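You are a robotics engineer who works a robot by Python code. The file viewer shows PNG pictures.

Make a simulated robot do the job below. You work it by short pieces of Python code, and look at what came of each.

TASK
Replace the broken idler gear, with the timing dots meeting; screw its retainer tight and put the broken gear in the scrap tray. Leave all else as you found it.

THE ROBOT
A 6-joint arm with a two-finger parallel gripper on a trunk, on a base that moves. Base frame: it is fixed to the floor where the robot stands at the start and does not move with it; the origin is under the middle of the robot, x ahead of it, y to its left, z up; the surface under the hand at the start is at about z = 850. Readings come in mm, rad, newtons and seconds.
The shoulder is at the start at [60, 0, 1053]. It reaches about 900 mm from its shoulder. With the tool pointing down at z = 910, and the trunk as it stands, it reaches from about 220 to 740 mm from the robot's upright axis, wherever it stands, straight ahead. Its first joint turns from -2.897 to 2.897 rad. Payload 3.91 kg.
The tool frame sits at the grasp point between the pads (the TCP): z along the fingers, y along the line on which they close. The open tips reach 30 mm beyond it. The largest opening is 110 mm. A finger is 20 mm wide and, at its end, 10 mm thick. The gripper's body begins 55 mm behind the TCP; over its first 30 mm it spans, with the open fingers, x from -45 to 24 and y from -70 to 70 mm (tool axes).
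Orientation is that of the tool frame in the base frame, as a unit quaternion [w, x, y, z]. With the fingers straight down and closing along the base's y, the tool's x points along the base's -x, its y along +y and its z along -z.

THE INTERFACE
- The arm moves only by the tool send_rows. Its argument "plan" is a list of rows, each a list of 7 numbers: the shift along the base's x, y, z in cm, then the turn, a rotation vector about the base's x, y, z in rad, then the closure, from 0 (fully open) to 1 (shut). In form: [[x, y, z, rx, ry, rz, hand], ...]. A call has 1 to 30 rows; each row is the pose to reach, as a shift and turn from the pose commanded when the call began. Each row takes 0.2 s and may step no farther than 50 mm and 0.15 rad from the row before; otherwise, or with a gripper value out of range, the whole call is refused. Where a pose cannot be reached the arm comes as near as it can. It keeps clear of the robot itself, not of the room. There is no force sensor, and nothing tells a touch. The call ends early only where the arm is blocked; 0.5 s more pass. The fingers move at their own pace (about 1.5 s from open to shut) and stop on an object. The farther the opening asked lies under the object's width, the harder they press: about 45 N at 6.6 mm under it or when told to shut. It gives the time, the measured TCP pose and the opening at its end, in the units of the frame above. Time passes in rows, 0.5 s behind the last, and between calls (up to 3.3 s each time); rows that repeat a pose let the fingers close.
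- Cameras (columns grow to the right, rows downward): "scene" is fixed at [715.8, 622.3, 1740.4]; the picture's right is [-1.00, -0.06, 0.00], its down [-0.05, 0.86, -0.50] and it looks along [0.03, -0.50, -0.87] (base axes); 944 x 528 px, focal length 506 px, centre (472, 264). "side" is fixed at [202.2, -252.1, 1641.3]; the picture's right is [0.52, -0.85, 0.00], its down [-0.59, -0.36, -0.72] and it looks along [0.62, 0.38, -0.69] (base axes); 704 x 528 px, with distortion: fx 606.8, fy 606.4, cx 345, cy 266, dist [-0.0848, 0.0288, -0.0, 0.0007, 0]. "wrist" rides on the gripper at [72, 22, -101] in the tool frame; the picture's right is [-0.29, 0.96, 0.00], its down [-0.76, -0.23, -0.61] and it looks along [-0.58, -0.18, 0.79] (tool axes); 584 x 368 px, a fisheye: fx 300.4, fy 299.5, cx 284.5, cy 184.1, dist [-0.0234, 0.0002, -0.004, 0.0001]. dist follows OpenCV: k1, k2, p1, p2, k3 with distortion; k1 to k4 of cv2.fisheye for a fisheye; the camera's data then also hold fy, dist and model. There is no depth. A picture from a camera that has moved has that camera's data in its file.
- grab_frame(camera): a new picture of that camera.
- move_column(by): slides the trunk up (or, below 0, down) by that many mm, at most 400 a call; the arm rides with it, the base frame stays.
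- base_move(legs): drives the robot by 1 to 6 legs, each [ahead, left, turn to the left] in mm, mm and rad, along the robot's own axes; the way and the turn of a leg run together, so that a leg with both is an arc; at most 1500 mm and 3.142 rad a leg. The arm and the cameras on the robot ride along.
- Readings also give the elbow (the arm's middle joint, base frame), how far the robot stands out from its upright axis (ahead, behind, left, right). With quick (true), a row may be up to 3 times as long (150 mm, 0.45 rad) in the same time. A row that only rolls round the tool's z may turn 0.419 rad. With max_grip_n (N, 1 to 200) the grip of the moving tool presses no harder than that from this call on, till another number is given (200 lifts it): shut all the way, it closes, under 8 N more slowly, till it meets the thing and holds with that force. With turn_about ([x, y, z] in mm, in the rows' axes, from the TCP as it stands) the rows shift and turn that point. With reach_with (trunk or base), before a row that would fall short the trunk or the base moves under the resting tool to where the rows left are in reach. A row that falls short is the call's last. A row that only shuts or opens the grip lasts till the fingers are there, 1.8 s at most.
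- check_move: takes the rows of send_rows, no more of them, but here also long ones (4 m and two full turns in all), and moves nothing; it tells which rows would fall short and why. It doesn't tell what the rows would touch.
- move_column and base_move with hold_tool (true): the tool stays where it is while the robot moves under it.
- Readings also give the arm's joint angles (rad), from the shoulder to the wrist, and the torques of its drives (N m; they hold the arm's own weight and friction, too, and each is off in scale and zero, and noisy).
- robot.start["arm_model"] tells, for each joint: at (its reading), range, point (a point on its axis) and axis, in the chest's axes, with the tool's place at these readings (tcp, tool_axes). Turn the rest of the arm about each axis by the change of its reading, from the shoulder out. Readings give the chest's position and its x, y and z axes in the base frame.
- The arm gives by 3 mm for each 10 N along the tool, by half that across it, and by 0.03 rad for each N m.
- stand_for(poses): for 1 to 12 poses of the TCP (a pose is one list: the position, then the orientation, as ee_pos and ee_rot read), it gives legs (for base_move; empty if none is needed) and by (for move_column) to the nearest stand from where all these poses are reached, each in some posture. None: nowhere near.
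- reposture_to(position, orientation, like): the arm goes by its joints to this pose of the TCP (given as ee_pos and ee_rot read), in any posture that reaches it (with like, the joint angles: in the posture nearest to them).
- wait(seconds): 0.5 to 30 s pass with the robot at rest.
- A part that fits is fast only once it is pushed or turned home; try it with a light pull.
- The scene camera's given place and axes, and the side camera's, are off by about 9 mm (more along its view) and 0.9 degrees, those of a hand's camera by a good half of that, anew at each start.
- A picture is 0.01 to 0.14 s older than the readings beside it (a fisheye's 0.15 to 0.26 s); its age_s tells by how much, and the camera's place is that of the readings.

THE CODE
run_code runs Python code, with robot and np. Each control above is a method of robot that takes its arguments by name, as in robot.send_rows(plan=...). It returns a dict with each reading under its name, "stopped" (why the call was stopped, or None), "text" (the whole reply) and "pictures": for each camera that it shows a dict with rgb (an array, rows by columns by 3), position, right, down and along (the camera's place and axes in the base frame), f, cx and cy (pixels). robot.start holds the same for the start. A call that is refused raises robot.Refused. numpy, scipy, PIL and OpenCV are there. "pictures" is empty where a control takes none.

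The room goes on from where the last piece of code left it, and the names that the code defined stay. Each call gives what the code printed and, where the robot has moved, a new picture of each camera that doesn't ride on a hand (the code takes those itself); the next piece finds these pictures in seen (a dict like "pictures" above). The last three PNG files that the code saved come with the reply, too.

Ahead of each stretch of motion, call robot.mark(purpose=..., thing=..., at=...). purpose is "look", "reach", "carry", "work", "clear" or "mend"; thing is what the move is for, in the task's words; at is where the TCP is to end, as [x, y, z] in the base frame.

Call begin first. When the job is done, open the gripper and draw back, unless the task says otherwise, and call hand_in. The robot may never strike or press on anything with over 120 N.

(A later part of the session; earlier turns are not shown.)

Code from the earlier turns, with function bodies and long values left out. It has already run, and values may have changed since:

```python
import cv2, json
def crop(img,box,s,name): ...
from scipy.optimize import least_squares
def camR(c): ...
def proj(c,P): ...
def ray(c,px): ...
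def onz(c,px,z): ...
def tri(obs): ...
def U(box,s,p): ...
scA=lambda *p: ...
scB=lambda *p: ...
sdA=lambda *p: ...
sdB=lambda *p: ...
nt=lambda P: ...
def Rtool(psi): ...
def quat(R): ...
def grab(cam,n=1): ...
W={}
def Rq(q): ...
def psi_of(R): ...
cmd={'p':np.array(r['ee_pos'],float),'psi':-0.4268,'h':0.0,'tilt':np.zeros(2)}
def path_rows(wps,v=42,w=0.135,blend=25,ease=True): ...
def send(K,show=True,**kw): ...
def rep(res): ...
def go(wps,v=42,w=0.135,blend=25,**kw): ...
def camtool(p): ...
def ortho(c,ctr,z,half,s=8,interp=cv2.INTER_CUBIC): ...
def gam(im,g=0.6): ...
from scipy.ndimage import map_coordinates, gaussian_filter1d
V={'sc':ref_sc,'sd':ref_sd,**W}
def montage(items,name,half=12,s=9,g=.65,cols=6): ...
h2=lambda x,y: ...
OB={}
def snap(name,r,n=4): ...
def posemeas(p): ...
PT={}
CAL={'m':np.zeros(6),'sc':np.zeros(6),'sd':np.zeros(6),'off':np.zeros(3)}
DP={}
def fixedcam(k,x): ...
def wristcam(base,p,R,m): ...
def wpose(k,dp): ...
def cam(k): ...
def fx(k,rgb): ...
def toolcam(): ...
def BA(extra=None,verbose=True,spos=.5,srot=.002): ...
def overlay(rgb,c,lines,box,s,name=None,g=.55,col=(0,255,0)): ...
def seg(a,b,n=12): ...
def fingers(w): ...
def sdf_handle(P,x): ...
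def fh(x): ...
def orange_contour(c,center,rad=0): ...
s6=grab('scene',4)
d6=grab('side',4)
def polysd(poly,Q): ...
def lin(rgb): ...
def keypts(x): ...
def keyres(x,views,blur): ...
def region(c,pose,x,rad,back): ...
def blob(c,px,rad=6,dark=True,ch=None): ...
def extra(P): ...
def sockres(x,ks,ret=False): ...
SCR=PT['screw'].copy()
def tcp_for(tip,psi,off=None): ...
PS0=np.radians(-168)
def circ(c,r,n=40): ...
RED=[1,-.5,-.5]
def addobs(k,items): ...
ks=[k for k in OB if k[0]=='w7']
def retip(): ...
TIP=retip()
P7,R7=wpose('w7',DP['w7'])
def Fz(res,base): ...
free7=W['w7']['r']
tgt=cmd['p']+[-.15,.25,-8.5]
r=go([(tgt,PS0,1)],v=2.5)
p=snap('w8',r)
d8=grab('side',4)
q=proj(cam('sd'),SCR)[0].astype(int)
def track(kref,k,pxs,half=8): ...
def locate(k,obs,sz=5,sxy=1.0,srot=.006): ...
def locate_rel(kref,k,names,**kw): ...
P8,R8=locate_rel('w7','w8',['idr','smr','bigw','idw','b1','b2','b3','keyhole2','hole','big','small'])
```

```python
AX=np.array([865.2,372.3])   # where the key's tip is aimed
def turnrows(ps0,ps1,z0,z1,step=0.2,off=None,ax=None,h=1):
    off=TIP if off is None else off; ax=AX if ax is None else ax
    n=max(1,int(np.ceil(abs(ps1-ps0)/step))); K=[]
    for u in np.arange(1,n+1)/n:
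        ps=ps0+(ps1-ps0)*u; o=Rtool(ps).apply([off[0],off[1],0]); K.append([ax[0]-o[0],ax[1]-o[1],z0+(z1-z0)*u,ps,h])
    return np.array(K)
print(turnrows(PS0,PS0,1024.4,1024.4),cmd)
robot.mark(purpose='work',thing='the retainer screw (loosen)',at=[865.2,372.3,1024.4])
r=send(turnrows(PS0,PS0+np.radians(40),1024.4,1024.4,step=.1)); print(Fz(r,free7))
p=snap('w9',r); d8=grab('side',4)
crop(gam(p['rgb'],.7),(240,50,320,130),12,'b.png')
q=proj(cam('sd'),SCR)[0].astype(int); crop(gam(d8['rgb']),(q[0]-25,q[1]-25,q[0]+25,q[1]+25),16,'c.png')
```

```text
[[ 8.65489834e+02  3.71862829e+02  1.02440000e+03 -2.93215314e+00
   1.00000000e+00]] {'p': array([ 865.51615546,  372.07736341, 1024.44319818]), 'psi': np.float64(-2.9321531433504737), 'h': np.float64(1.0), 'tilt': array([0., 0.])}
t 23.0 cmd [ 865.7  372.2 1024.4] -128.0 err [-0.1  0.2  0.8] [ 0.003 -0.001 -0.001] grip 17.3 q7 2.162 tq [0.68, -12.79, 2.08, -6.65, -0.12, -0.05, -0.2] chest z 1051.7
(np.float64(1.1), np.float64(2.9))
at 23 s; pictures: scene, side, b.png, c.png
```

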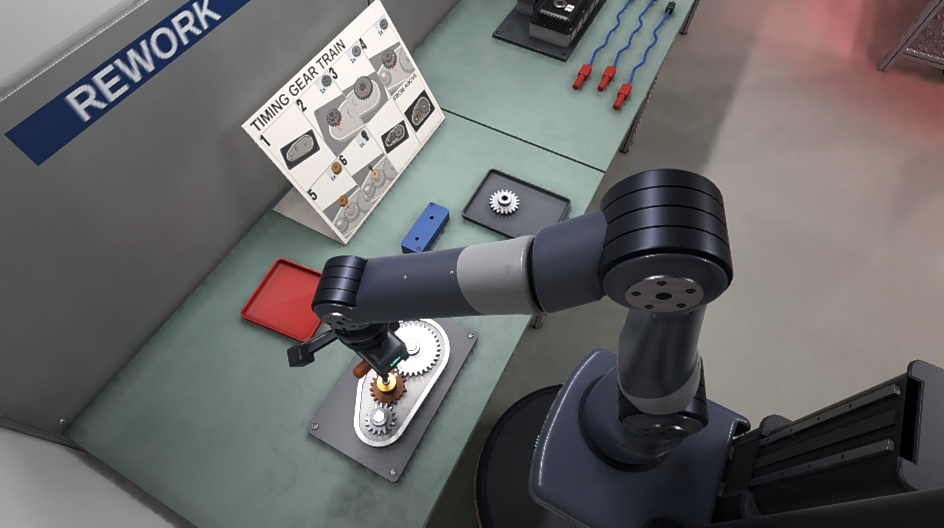

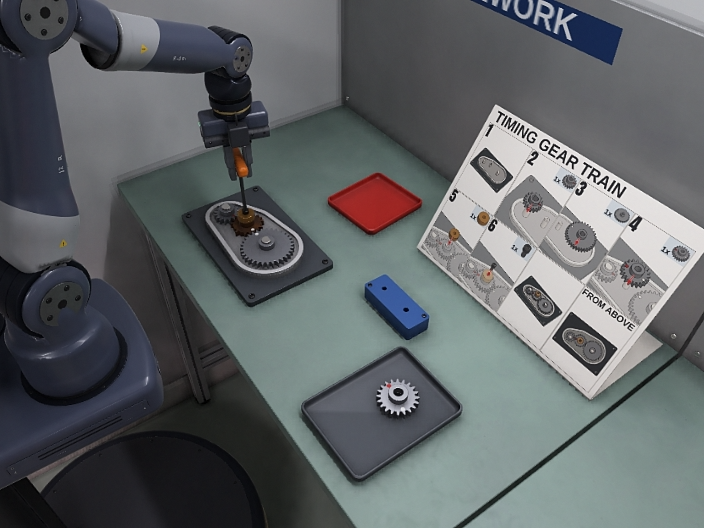

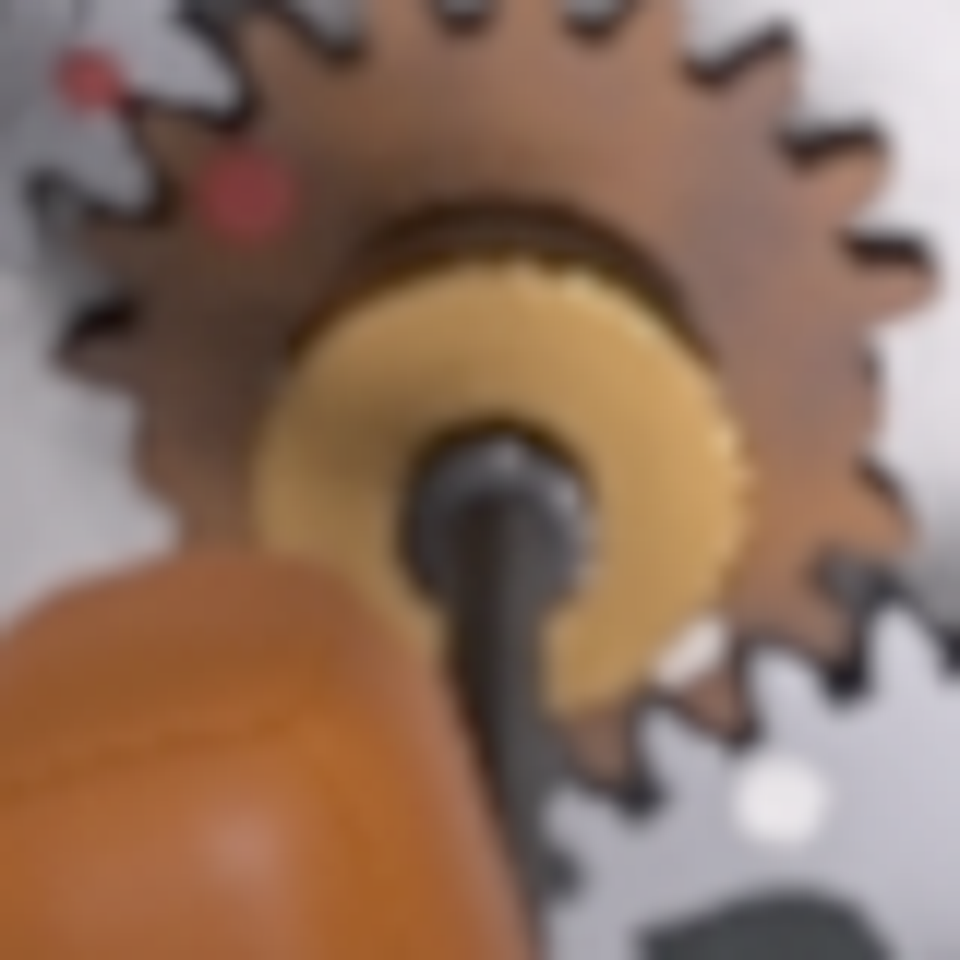

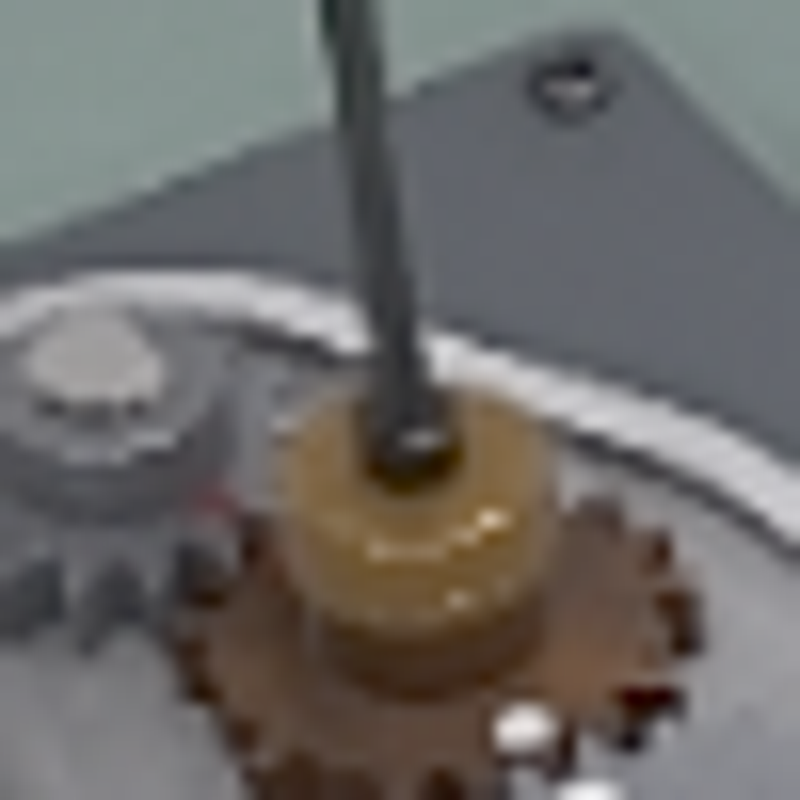

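```python
def stroke(ps0,ps1,z0,z1,step=0.33,lead=(0.08,0.12,0.2),off=None,ax=None):
    off=TIP if off is None else off; ax=AX if ax is None else ax
    tot=abs(ps1-ps0); tail=(0.2,0.1); n=max(0,int(np.ceil((tot-sum(lead)-sum(tail))/step)))
    st=np.r_[lead,[step]*n,tail]; u=np.cumsum(st)/st.sum(); K=[]
    for x in u:
        ps=ps0+(ps1-ps0)*x; o=Rtool(ps).apply([off[0],off[1],0]); K.append([ax[0]-o[0],ax[1]-o[1],z0+(z1-z0)*x,ps,1])
    return np.array(K)
robot.mark(purpose='work',thing='the retainer screw (loosen)',at=[865.2,372.3,1024.5])
PS1=np.radians(162)
K=stroke(cmd['psi'],PS1,1023.4,1024.5)
try:
    r=send(K)
except robot.Refused as e:
    print('refused',e)
print(Fz(r,free7))
p=snap('w10',r); d8=grab('side',4)
crop(p['rgb'],(0,0,584,368),2,'a.png')
crop(gam(p['rgb'],.7),(240,50,320,130),12,'b.png')
q=proj(cam('sd'),SCR)[0].astype(int); crop(gam(d8['rgb']),(q[0]-25,q[1]-25,q[0]+25,q[1]+25),16,'c.png')
```

```text
t 27.2 cmd [ 865.2  371.8 1024.5] 162.0 err [0.7 1.3 1.3] [ 0.003  0.004 -0.005] grip 17.3 q7 -2.892 tq [0.81, -11.57, 2.04, -6.24, -0.05, -0.2, -0.14] chest z 1051.8
(np.float64(4.1), np.float64(4.3))
at 27 s; pictures: scene, side, a.png, b.png, c.png
```

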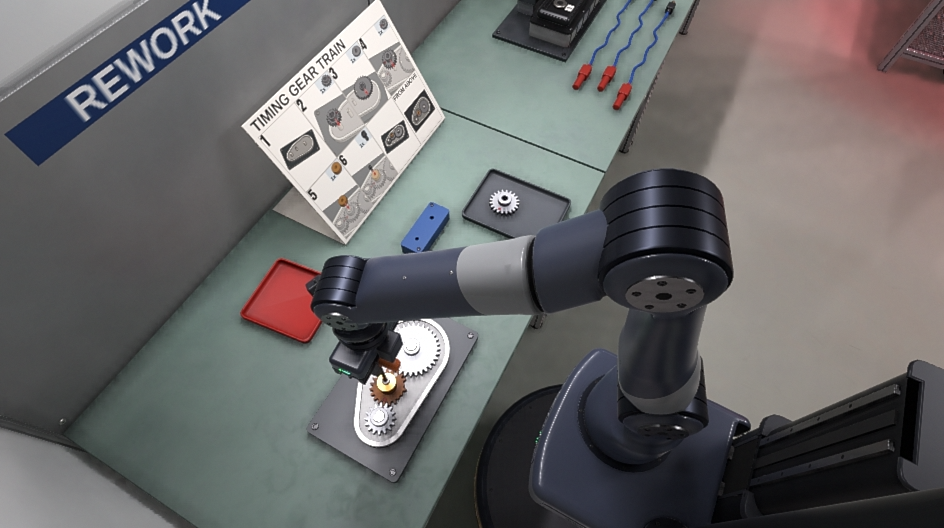

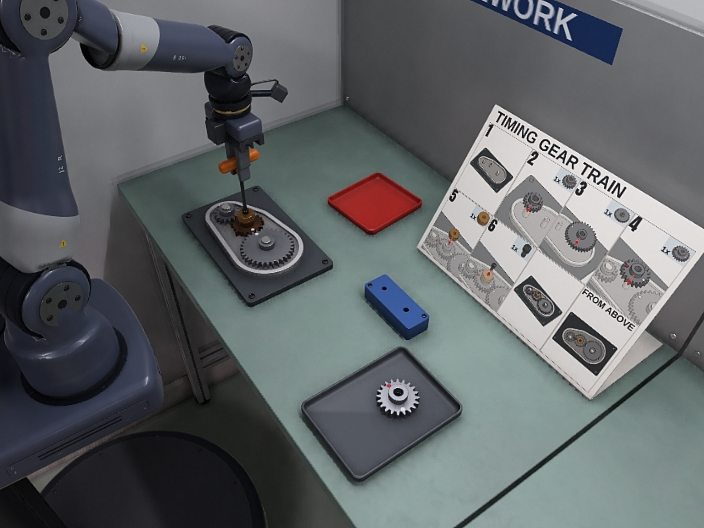

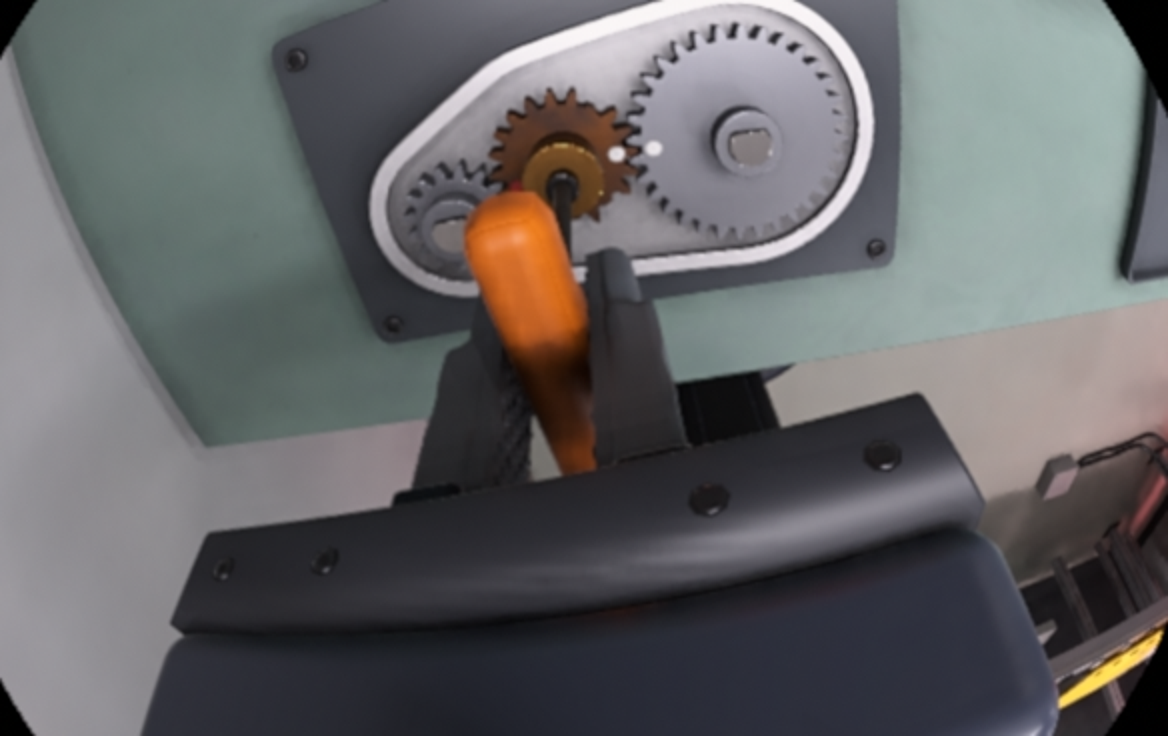

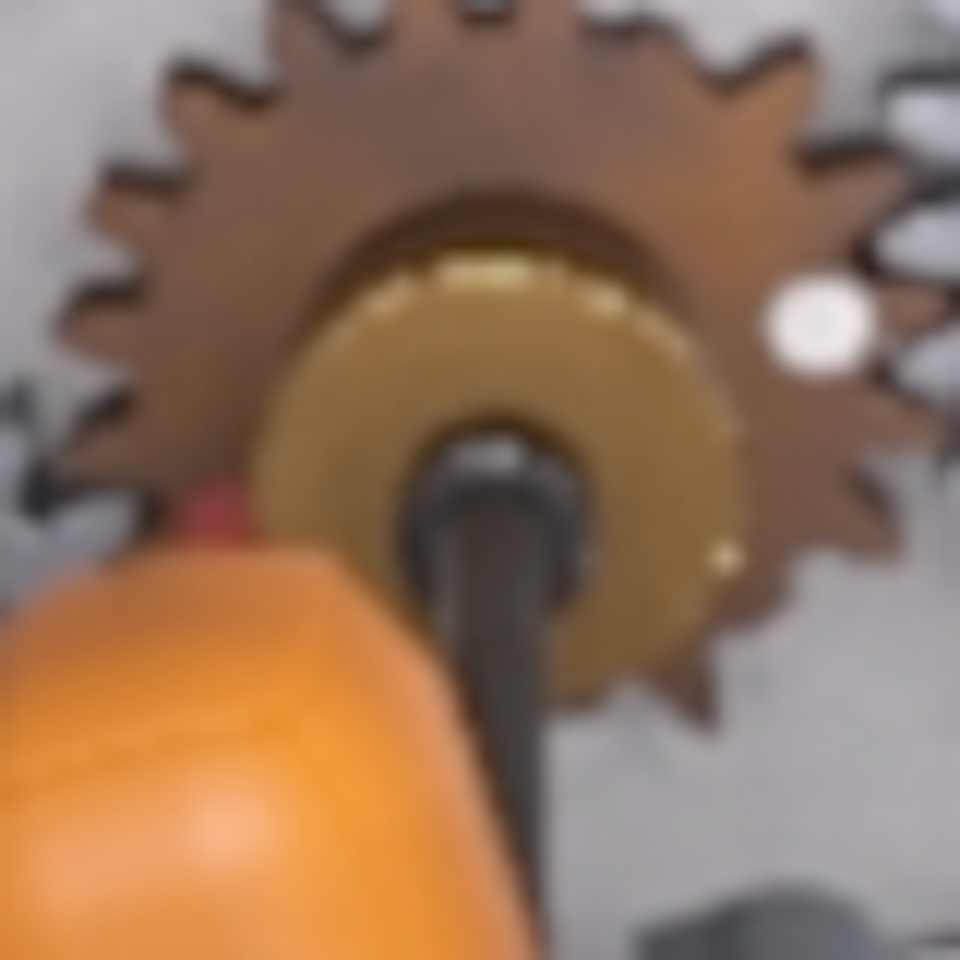

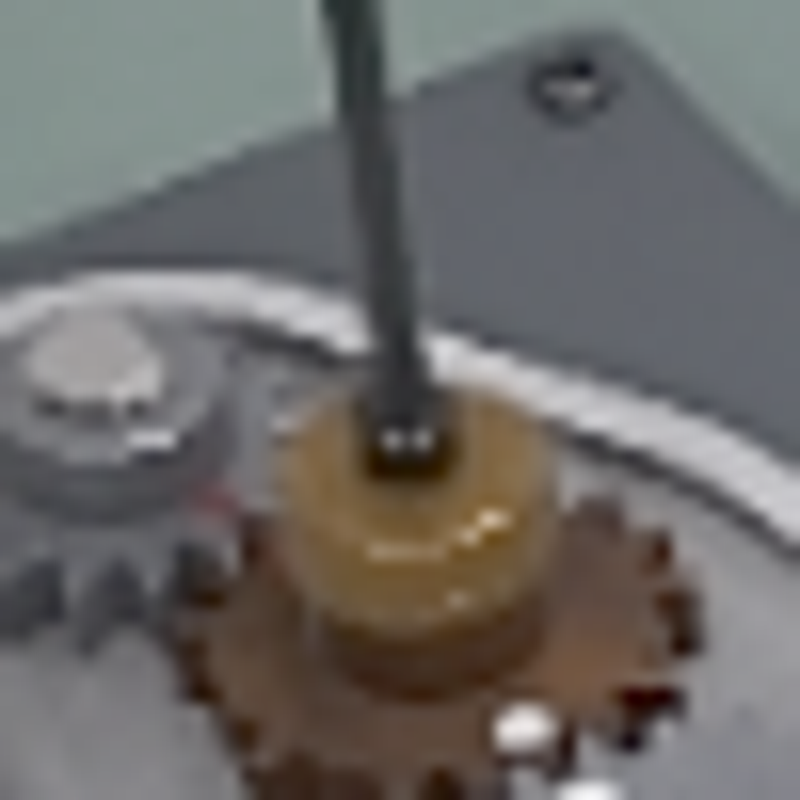

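```python
def boltfit(c,P,R=4.6):
    """centre of a dark-rimmed bolt head, by a ring template in the rectified plane"""
    s=8; im=ortho(c,P,P[2],9,s).astype(float).mean(2); n=im.shape[0]; u=(np.arange(n)+.5)/s-9
    a=np.linspace(0,2*np.pi,48,endpoint=False)
    def sc_(d,Rr):
        g=lambda rr:map_coordinates(im,[(9-(d[1]+rr*np.sin(a)))*s-.5,(9+d[0]+rr*np.cos(a))*s-.5],order=1)
        return np.mean(np.clip(g(Rr+.7)-g(Rr-.5),-10,25))
    best=max(((sc_((x,y),R),x,y) for x in np.arange(-2.5,2.51,.125) for y in np.arange(-2.5,2.51,.125)))
    return proj(c,P+[best[1],best[2],0])[0],best[0]
def inpic(q,m=8): return m<q[0]<584-m and m<q[1]<368-m
def autoloc(k,feats,bolts=('b1','b2','b3','b4'),show=None,**kw):
    if k not in DP:
        e1,e2,r1,r2=posemeas(V[k]); DP[k]=np.r_[(e1+e2)/2-CAL['off'],(r1+r2)/2]*[.4,.4,1,1,1,1]
    for it in range(2):
        c=cam(k); obs=[]; labs=[]
        for n,kind,rad in feats:
            q=proj(c,PT[n])[0]
            if not inpic(q,rad+4): continue
            px=blob(c,q,rad,False,RED) if kind=='red' else blob(c,q,rad,False,[0,0,1]) if kind=='white' else blob(c,q,rad,True)
            obs.append((PT[n],px,.25)); labs.append(n)
        for n in bolts:
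            q=proj(c,PT[n])[0]
            if not inpic(q,7) or q[1]>262-(q[0]-100)*.178: continue
            px,scv=boltfit(c,PT[n]); 
            if scv>6: obs.append((PT[n],px,.4)); labs.append(n)
        if it==0:
            import io,contextlib
            with contextlib.redirect_stdout(io.StringIO()): locate(k,obs,**kw)
        else: out=locate(k,obs,**kw)
    if show: montage([(n,V[k]['rgb'],o[1]) for n,o in zip(labs,obs)],show,half=12,s=8,cols=6)
    print({n:tuple((proj(cam(k),o[0])[0]-o[1]).round(1).tolist()) for n,o in zip(labs,obs)})
    return out
for k,fe in[('w9',[('idr','red',6),('smr','red',4),('bigw','white',6),('keyhole2','dark',5),('hole','dark',5)]),('w10',[('idw','white',6),('bigw','white',6)])]:
    P,R=autoloc(k,fe,show=k+'.png'); print('tip - screw',(P+R.apply(TIP)-PT['screw']).round(2))
```

```text
w9 dp [-0.25 -0.23  1.25] [ 4.3 -0.5 -8. ] rms px 1.11
{'idr': (0.6, -0.0), 'smr': (0.4, -0.4), 'bigw': (-0.7, 1.4), 'keyhole2': (-0.3, 0.4), 'hole': (0.2, -2.0), 'b1': (-0.5, 1.4), 'b3': (-0.9, -2.5)}
tip - screw [-0.01  0.32 -3.4 ]
w10 dp [-0.19 -0.2   1.06] [ 1.6  2.7 -5.6] rms px 1.16
{'idw': (-0.1, 0.0), 'bigw': (-0.1, 0.5), 'b2': (0.8, -1.3), 'b4': (0.4, -2.8)}
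tip - screw [-0.31  0.04 -3.49]
at 27 s; pictures: w9.png, w10.png
```

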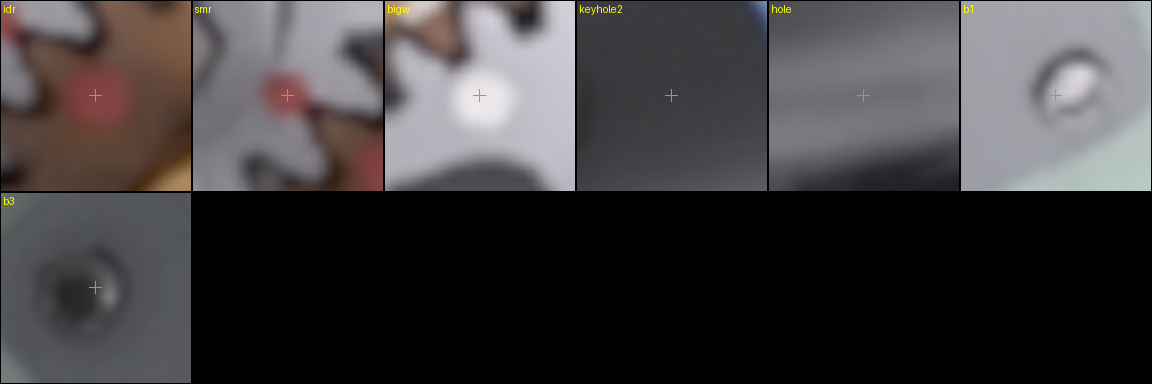

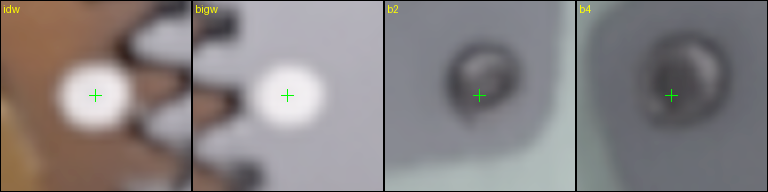

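```python
def kp(ps,z,h=1):
    o=Rtool(ps).apply([TIP[0],TIP[1],0]); return [AX[0]-o[0],AX[1]-o[1],z,ps,h]
def reseat(ps_to,zbot,relax=0.0,press=1.0):
    ps=cmd['psi']+relax
    K=[kp(ps,zbot+2.5),kp(ps,zbot+7.5)]
    K+=list(stroke(ps,ps_to,zbot+8.5,zbot+7.5,step=.41,lead=(.2,)))
    K+=[kp(ps_to,zbot+4.5),kp(ps_to,zbot+2),kp(ps_to,zbot-press)]
    return np.array(K)
robot.mark(purpose='work',thing='the retainer screw (set the key anew)',at=[865.2,372.3,1024.8])
r=send(reseat(np.radians(-145),1025.8,relax=-np.radians(3))); print(Fz(r,free7))
```

```text
t 31.4 cmd [ 865.6  372.  1024.8] -145.0 err [0.6 0.9 1. ] [0.002 0.001 0.   ] grip 17.3 q7 2.459 tq [0.47, -11.28, 2.02, -5.98, -0.16, -0.36, -0.1] chest z 1051.8
(np.float64(4.8), np.float64(5.1))
at 31 s; pictures: scene, side
```

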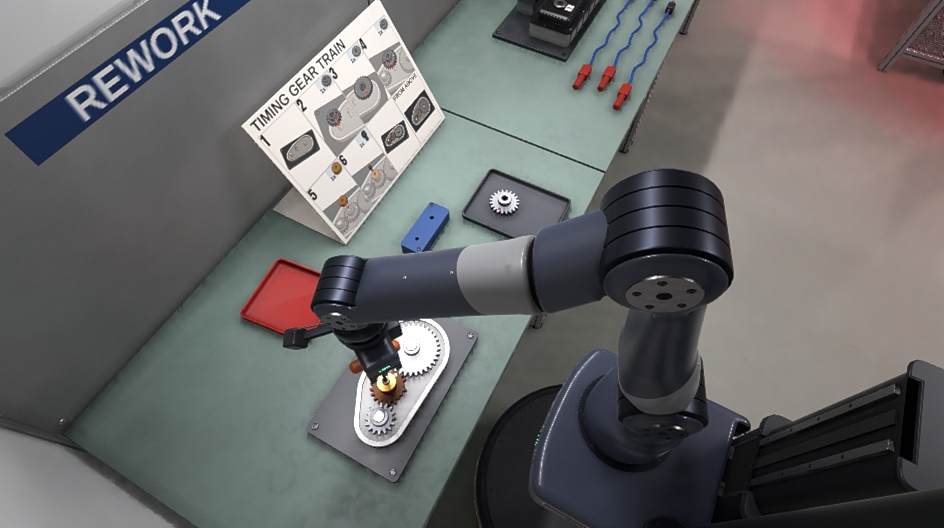

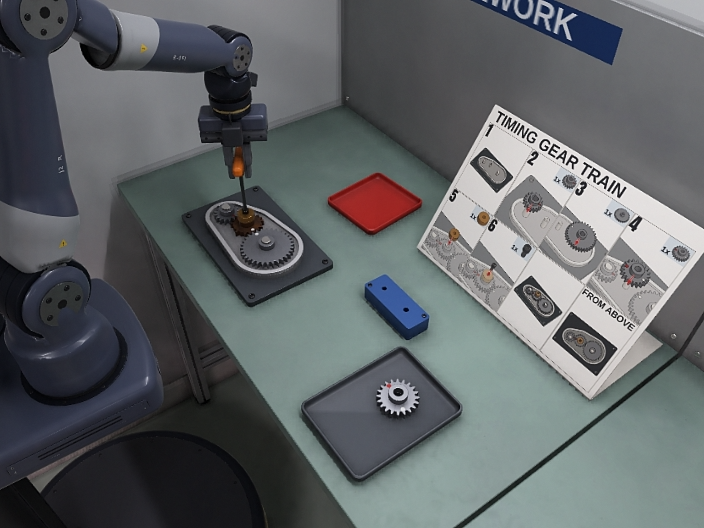

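```python
robot.mark(purpose='work',thing='the retainer screw (loosen)',at=[865.2,372.3,1025.9])
r=send(stroke(cmd['psi'],PS1,1024.9,1025.9,step=.38,lead=(.12,.22))); print(Fz(r,free7))
p=snap('w11',r); d8=grab('side',4)
NM=['bigw','idw','b2','b3','b4','big']
P,R=locate_rel('w10','w11',NM); print('tip - screw',(P+R.apply(TIP)-PT['screw']).round(2))
crop(gam(p['rgb'],.7),(240,50,320,130),12,'b.png')
def sidecrop(d,name='c.png',P=None,h=25,s=16):
    q=proj(cam('sd'),SCR if P is None else P)[0].astype(int); crop(gam(d['rgb']),(q[0]-h,q[1]-h,q[0]+h,q[1]+h),s,name)
sidecrop(d8)
```

```text
t 35.2 cmd [ 865.2  371.8 1025.9] 162.0 err [-0.3  1.8  1.8] [0.006 0.001 0.005] grip 17.3 q7 -2.906 tq [0.39, -12.57, 1.66, -6.35, -0.09, 0.02, -0.12] chest z 1051.8
(np.float64(1.7), np.float64(3.9))
w11 dp [-0.36 -0.37  0.86] [  3.3   1.1 -23.4] rms px 0.16
tip - screw [-0.29  0.05 -2.28]
at 35 s; pictures: scene, side, b.png, c.png
```

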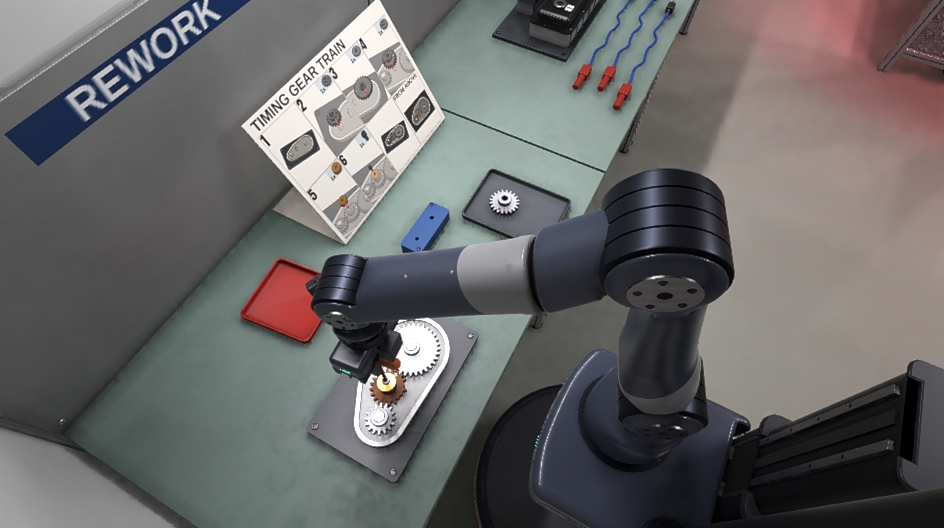

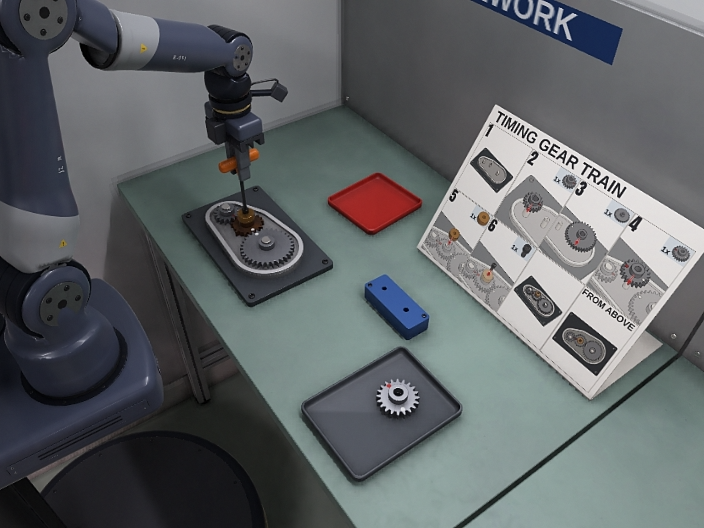

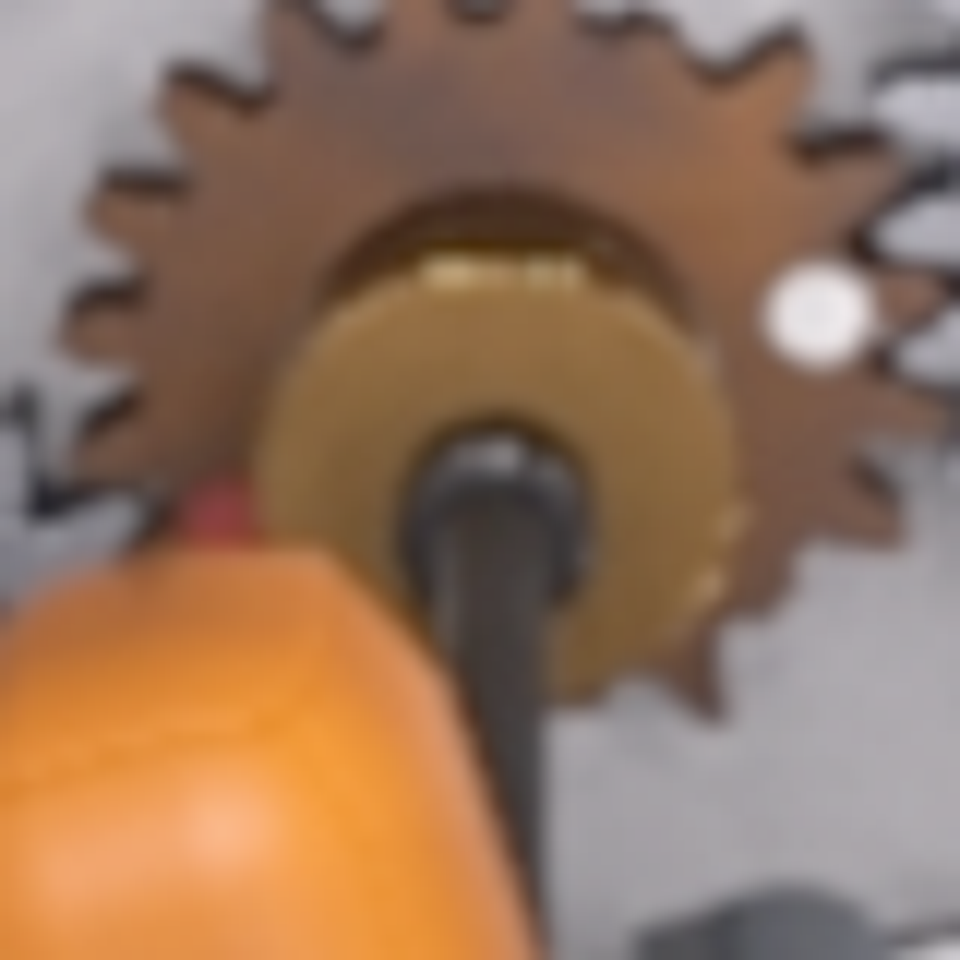

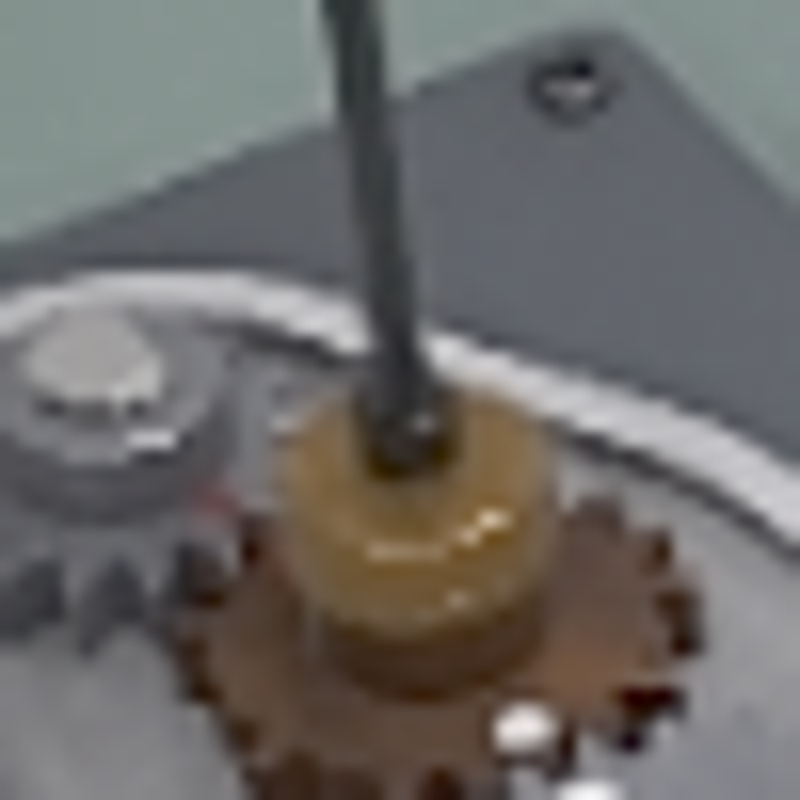

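```python
old=W['w11']['rgb'].copy()
fr=[robot.grab_frame(camera='wrist')['pictures']['wrist'] for _ in range(3)]
print([ (f['age_s'],round(float(np.std(f['rgb'].astype(float)-old)),2)) for f in fr], fr[0]['position'],W['w11']['position'])
p=snap('w11',r); DP.pop('w11')
P,R=locate_rel('w10','w11',NM); print('tip - screw',(P+R.apply(TIP)-PT['screw']).round(2))
print({k:W[k]['age_s'] for k in W})
```

```text
[(0.175, 3.48), (0.175, 0.95), (0.175, 2.03)] [ 927.9  329.7 1127.2] [ 927.9  329.7 1127.2]
w11 dp [-0.34 -0.45  1.03] [  3.4   1.1 -23.6] rms px 0.15
tip - screw [-0.27 -0.01 -2.12]
{'w1': 0.157, 'w2': 0.17, 'w3': 0.167, 'w4': 0.182, 'w5': 0.174, 'w6': 0.182, 'w7': 0.161, 'w8': 0.166, 'w9': 0.156, 'w10': 0.174, 'w11': 0.175}
at 35 s; pictures: none, as the robot has not moved
```

```python
def loosen(name,zb):
    robot.mark(purpose='work',thing='the retainer screw (loosen)',at=[865.2,372.3,zb])
    r=send(reseat(np.radians(-145),zb,relax=-np.radians(3))); print('seated',Fz(r,free7))
    K=stroke(cmd['psi'],PS1,zb-.9,zb-.1,step=.35,lead=(.12,.22))
    r=send(K); print('end',Fz(r,free7))
    p=snap(name,r); P,R=locate_rel('w10',name,NM); d=(P+R.apply(TIP)-PT['screw']); print('tip - screw',d.round(2),'tcp z',P[2].round(2))
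    crop(gam(p['rgb'],.7),(240,50,320,130),12,'b.png'); sidecrop(grab('side',4))
    return r,P[2]
r,zb=loosen('w12',1026.9)
```

```text
t 39.4 cmd [ 865.6  372.  1025.9] -145.0 err [-0.6  1.7  1.8] [ 0.004 -0.001 -0.002] grip 17.3 q7 2.459 tq [0.55, -11.47, 1.93, -6.64, -0.03, -0.07, -0.15] chest z 1051.9
seated (np.float64(4.4), np.float64(2.9))
t 43.3 cmd [ 865.2  371.8 1026.8] 162.0 err [0.4 1.1 0.1] [ 0.004 -0.003  0.001] grip 17.3 q7 -2.901 tq [0.02, -12.52, 1.97, -6.48, -0.3, 0.06, -0.09] chest z 1051.8
end (np.float64(1.8), np.float64(3.4))
w12 dp [-0.52 -0.32  0.92] [  1.4  -1.2 -29.4] rms px 0.17
tip - screw [-0.18 -0.11 -1.32] tcp z 1027.72
at 43 s; pictures: scene, side, b.png, c.png
```

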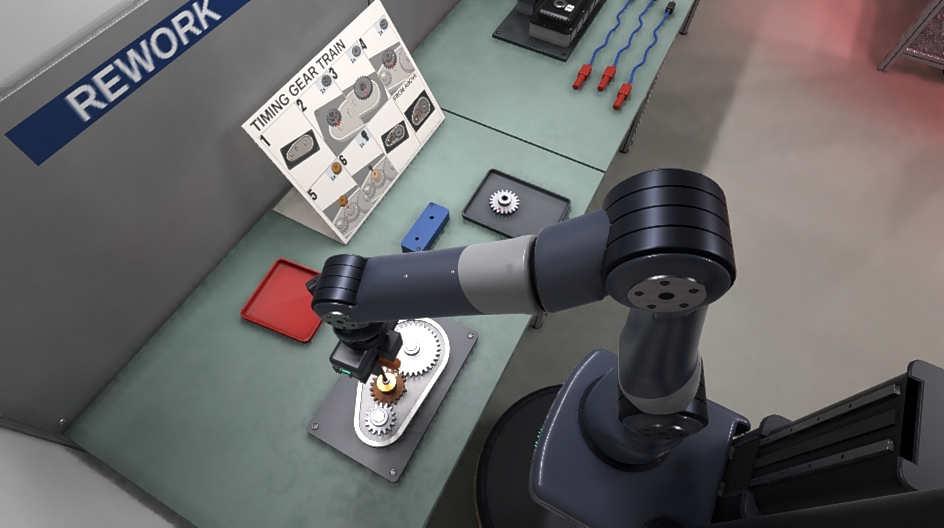

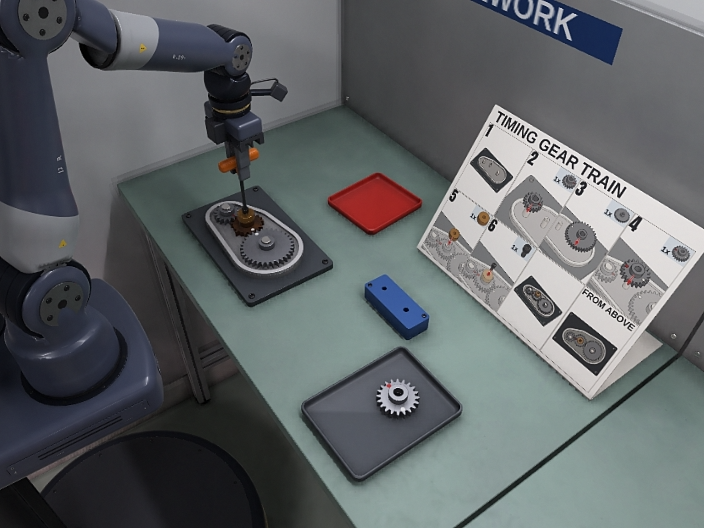

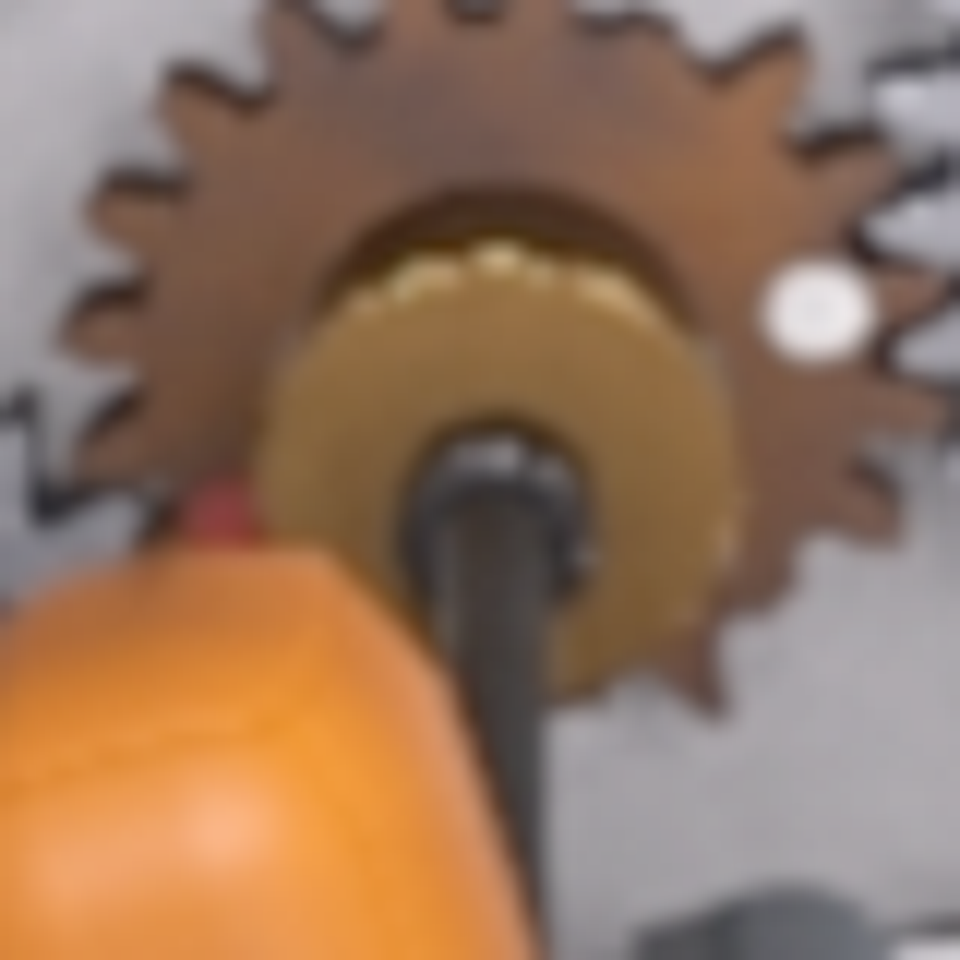

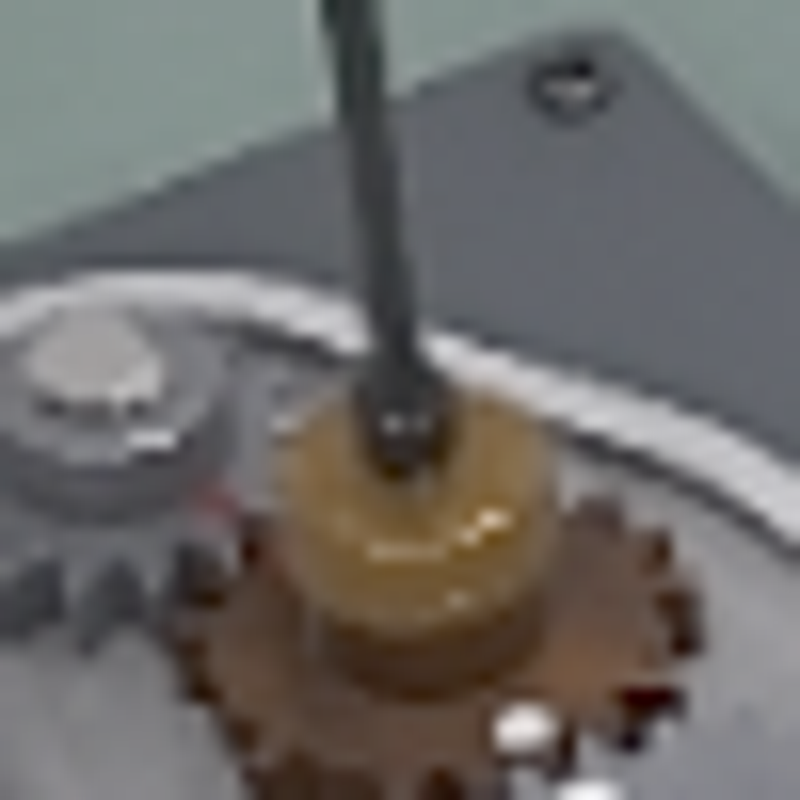

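```python
r,zb=loosen('w13',1027.8)
```

```text
t 47.6 cmd [ 865.6  372.  1026.8] -145.0 err [-0.3  0.8  2.3] [0.001 0.003 0.005] grip 17.3 q7 2.457 tq [-0.29, -11.13, 2.13, -6.68, 0.16, -0.16, -0.13] chest z 1051.9
seated (np.float64(5.2), np.float64(2.8))
t 51.6 cmd [ 865.2  371.8 1027.7] 162.0 err [1.4 2.2 1.6] [ 0.006 -0.001  0.005] grip 17.3 q7 -2.906 tq [-0.16, -10.9, 1.99, -6.93, -0.06, -0.21, -0.13] chest z 1051.8
end (np.float64(5.7), np.float64(1.9))
w13 dp [-0.39 -0.38  1.21] [  3.   -0.8 -25.1] rms px 0.17
tip - screw [-0.09  0.01 -0.14] tcp z 1028.91
at 52 s; pictures: scene, side, b.png, c.png
```

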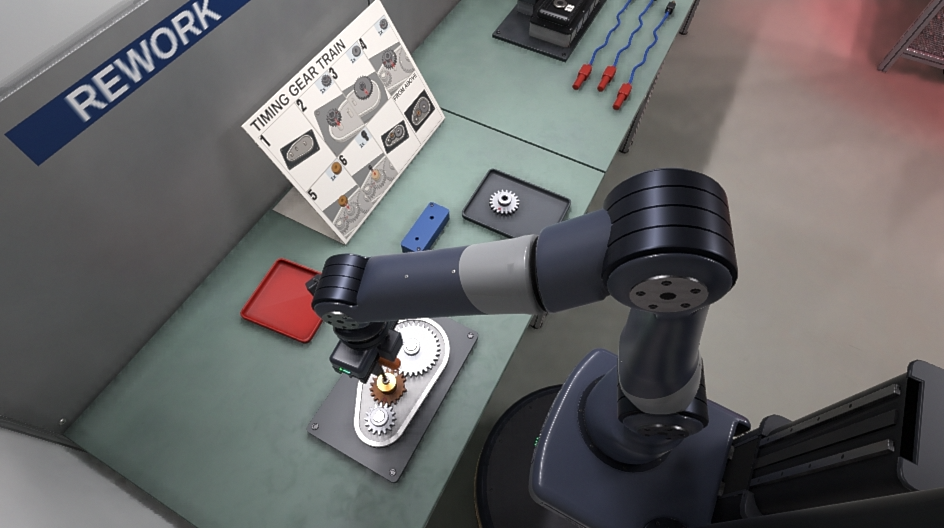

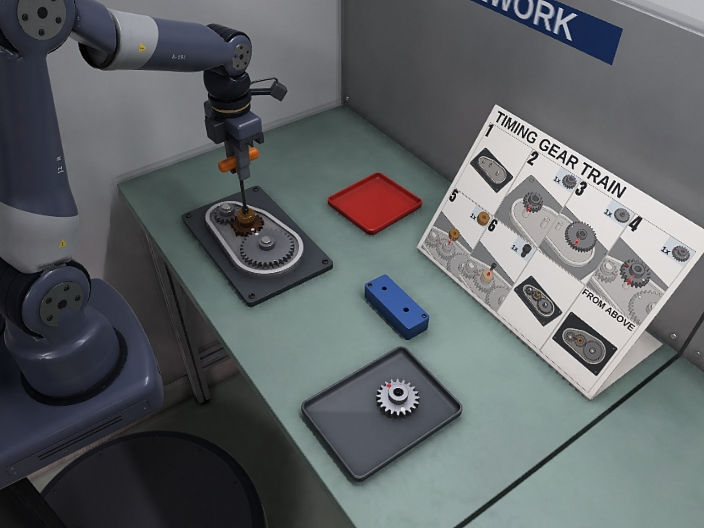

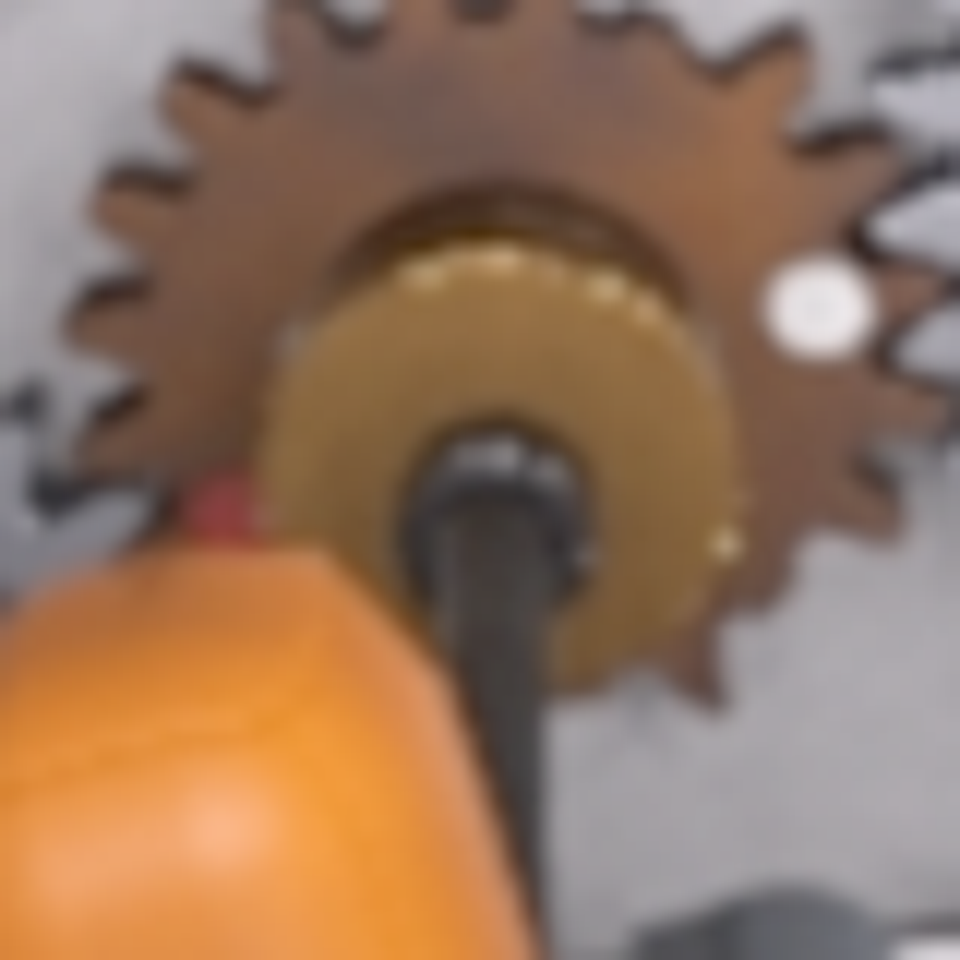

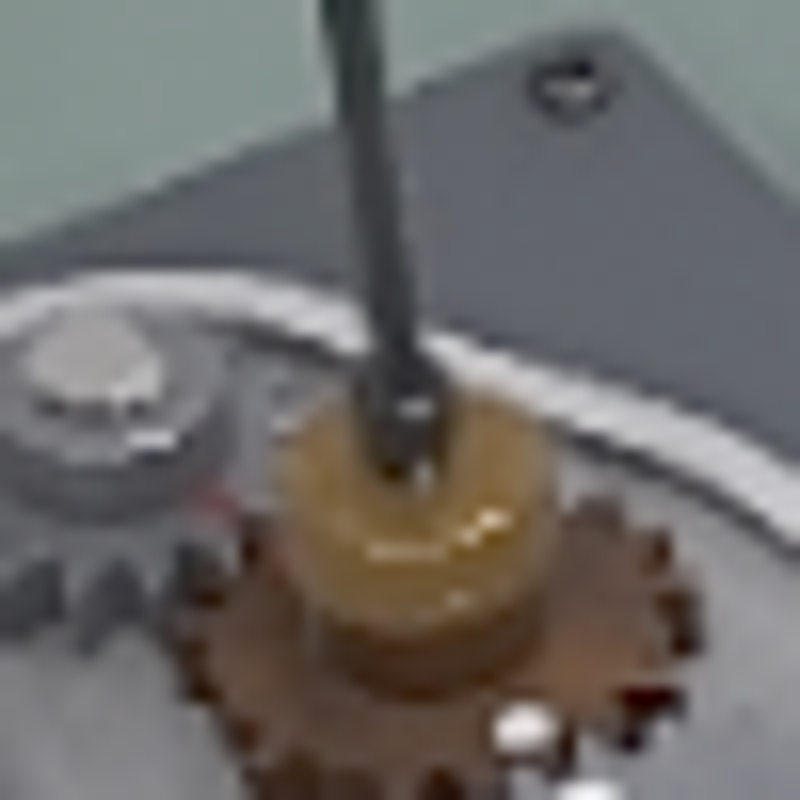

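```python
r,zb=loosen('w14',1028.9)
```

```text
t 55.7 cmd [ 865.6  372.  1027.9] -145.0 err [1.2 1.9 1.4] [ 0.001 -0.002  0.003] grip 17.3 q7 2.457 tq [0.06, -10.76, 2.03, -6.7, -0.24, -0.22, -0.14] chest z 1051.8
seated (np.float64(6.1), np.float64(2.7))
t 59.7 cmd [ 865.2  371.8 1028.8] 162.0 err [0.8 0.9 1. ] [0.007 0.003 0.009] grip 17.3 q7 -2.908 tq [0.44, -11.23, 1.97, -6.18, 0.04, -0.06, -0.1] chest z 1051.8
end (np.float64(4.9), np.float64(4.5))
w14 dp [-0.02 -0.7   0.91] [  2.4   3.2 -27.4] rms px 0.14
tip - screw [-0.19 -0.37  0.66] tcp z 1029.71
at 60 s; pictures: scene, side, b.png, c.png
```

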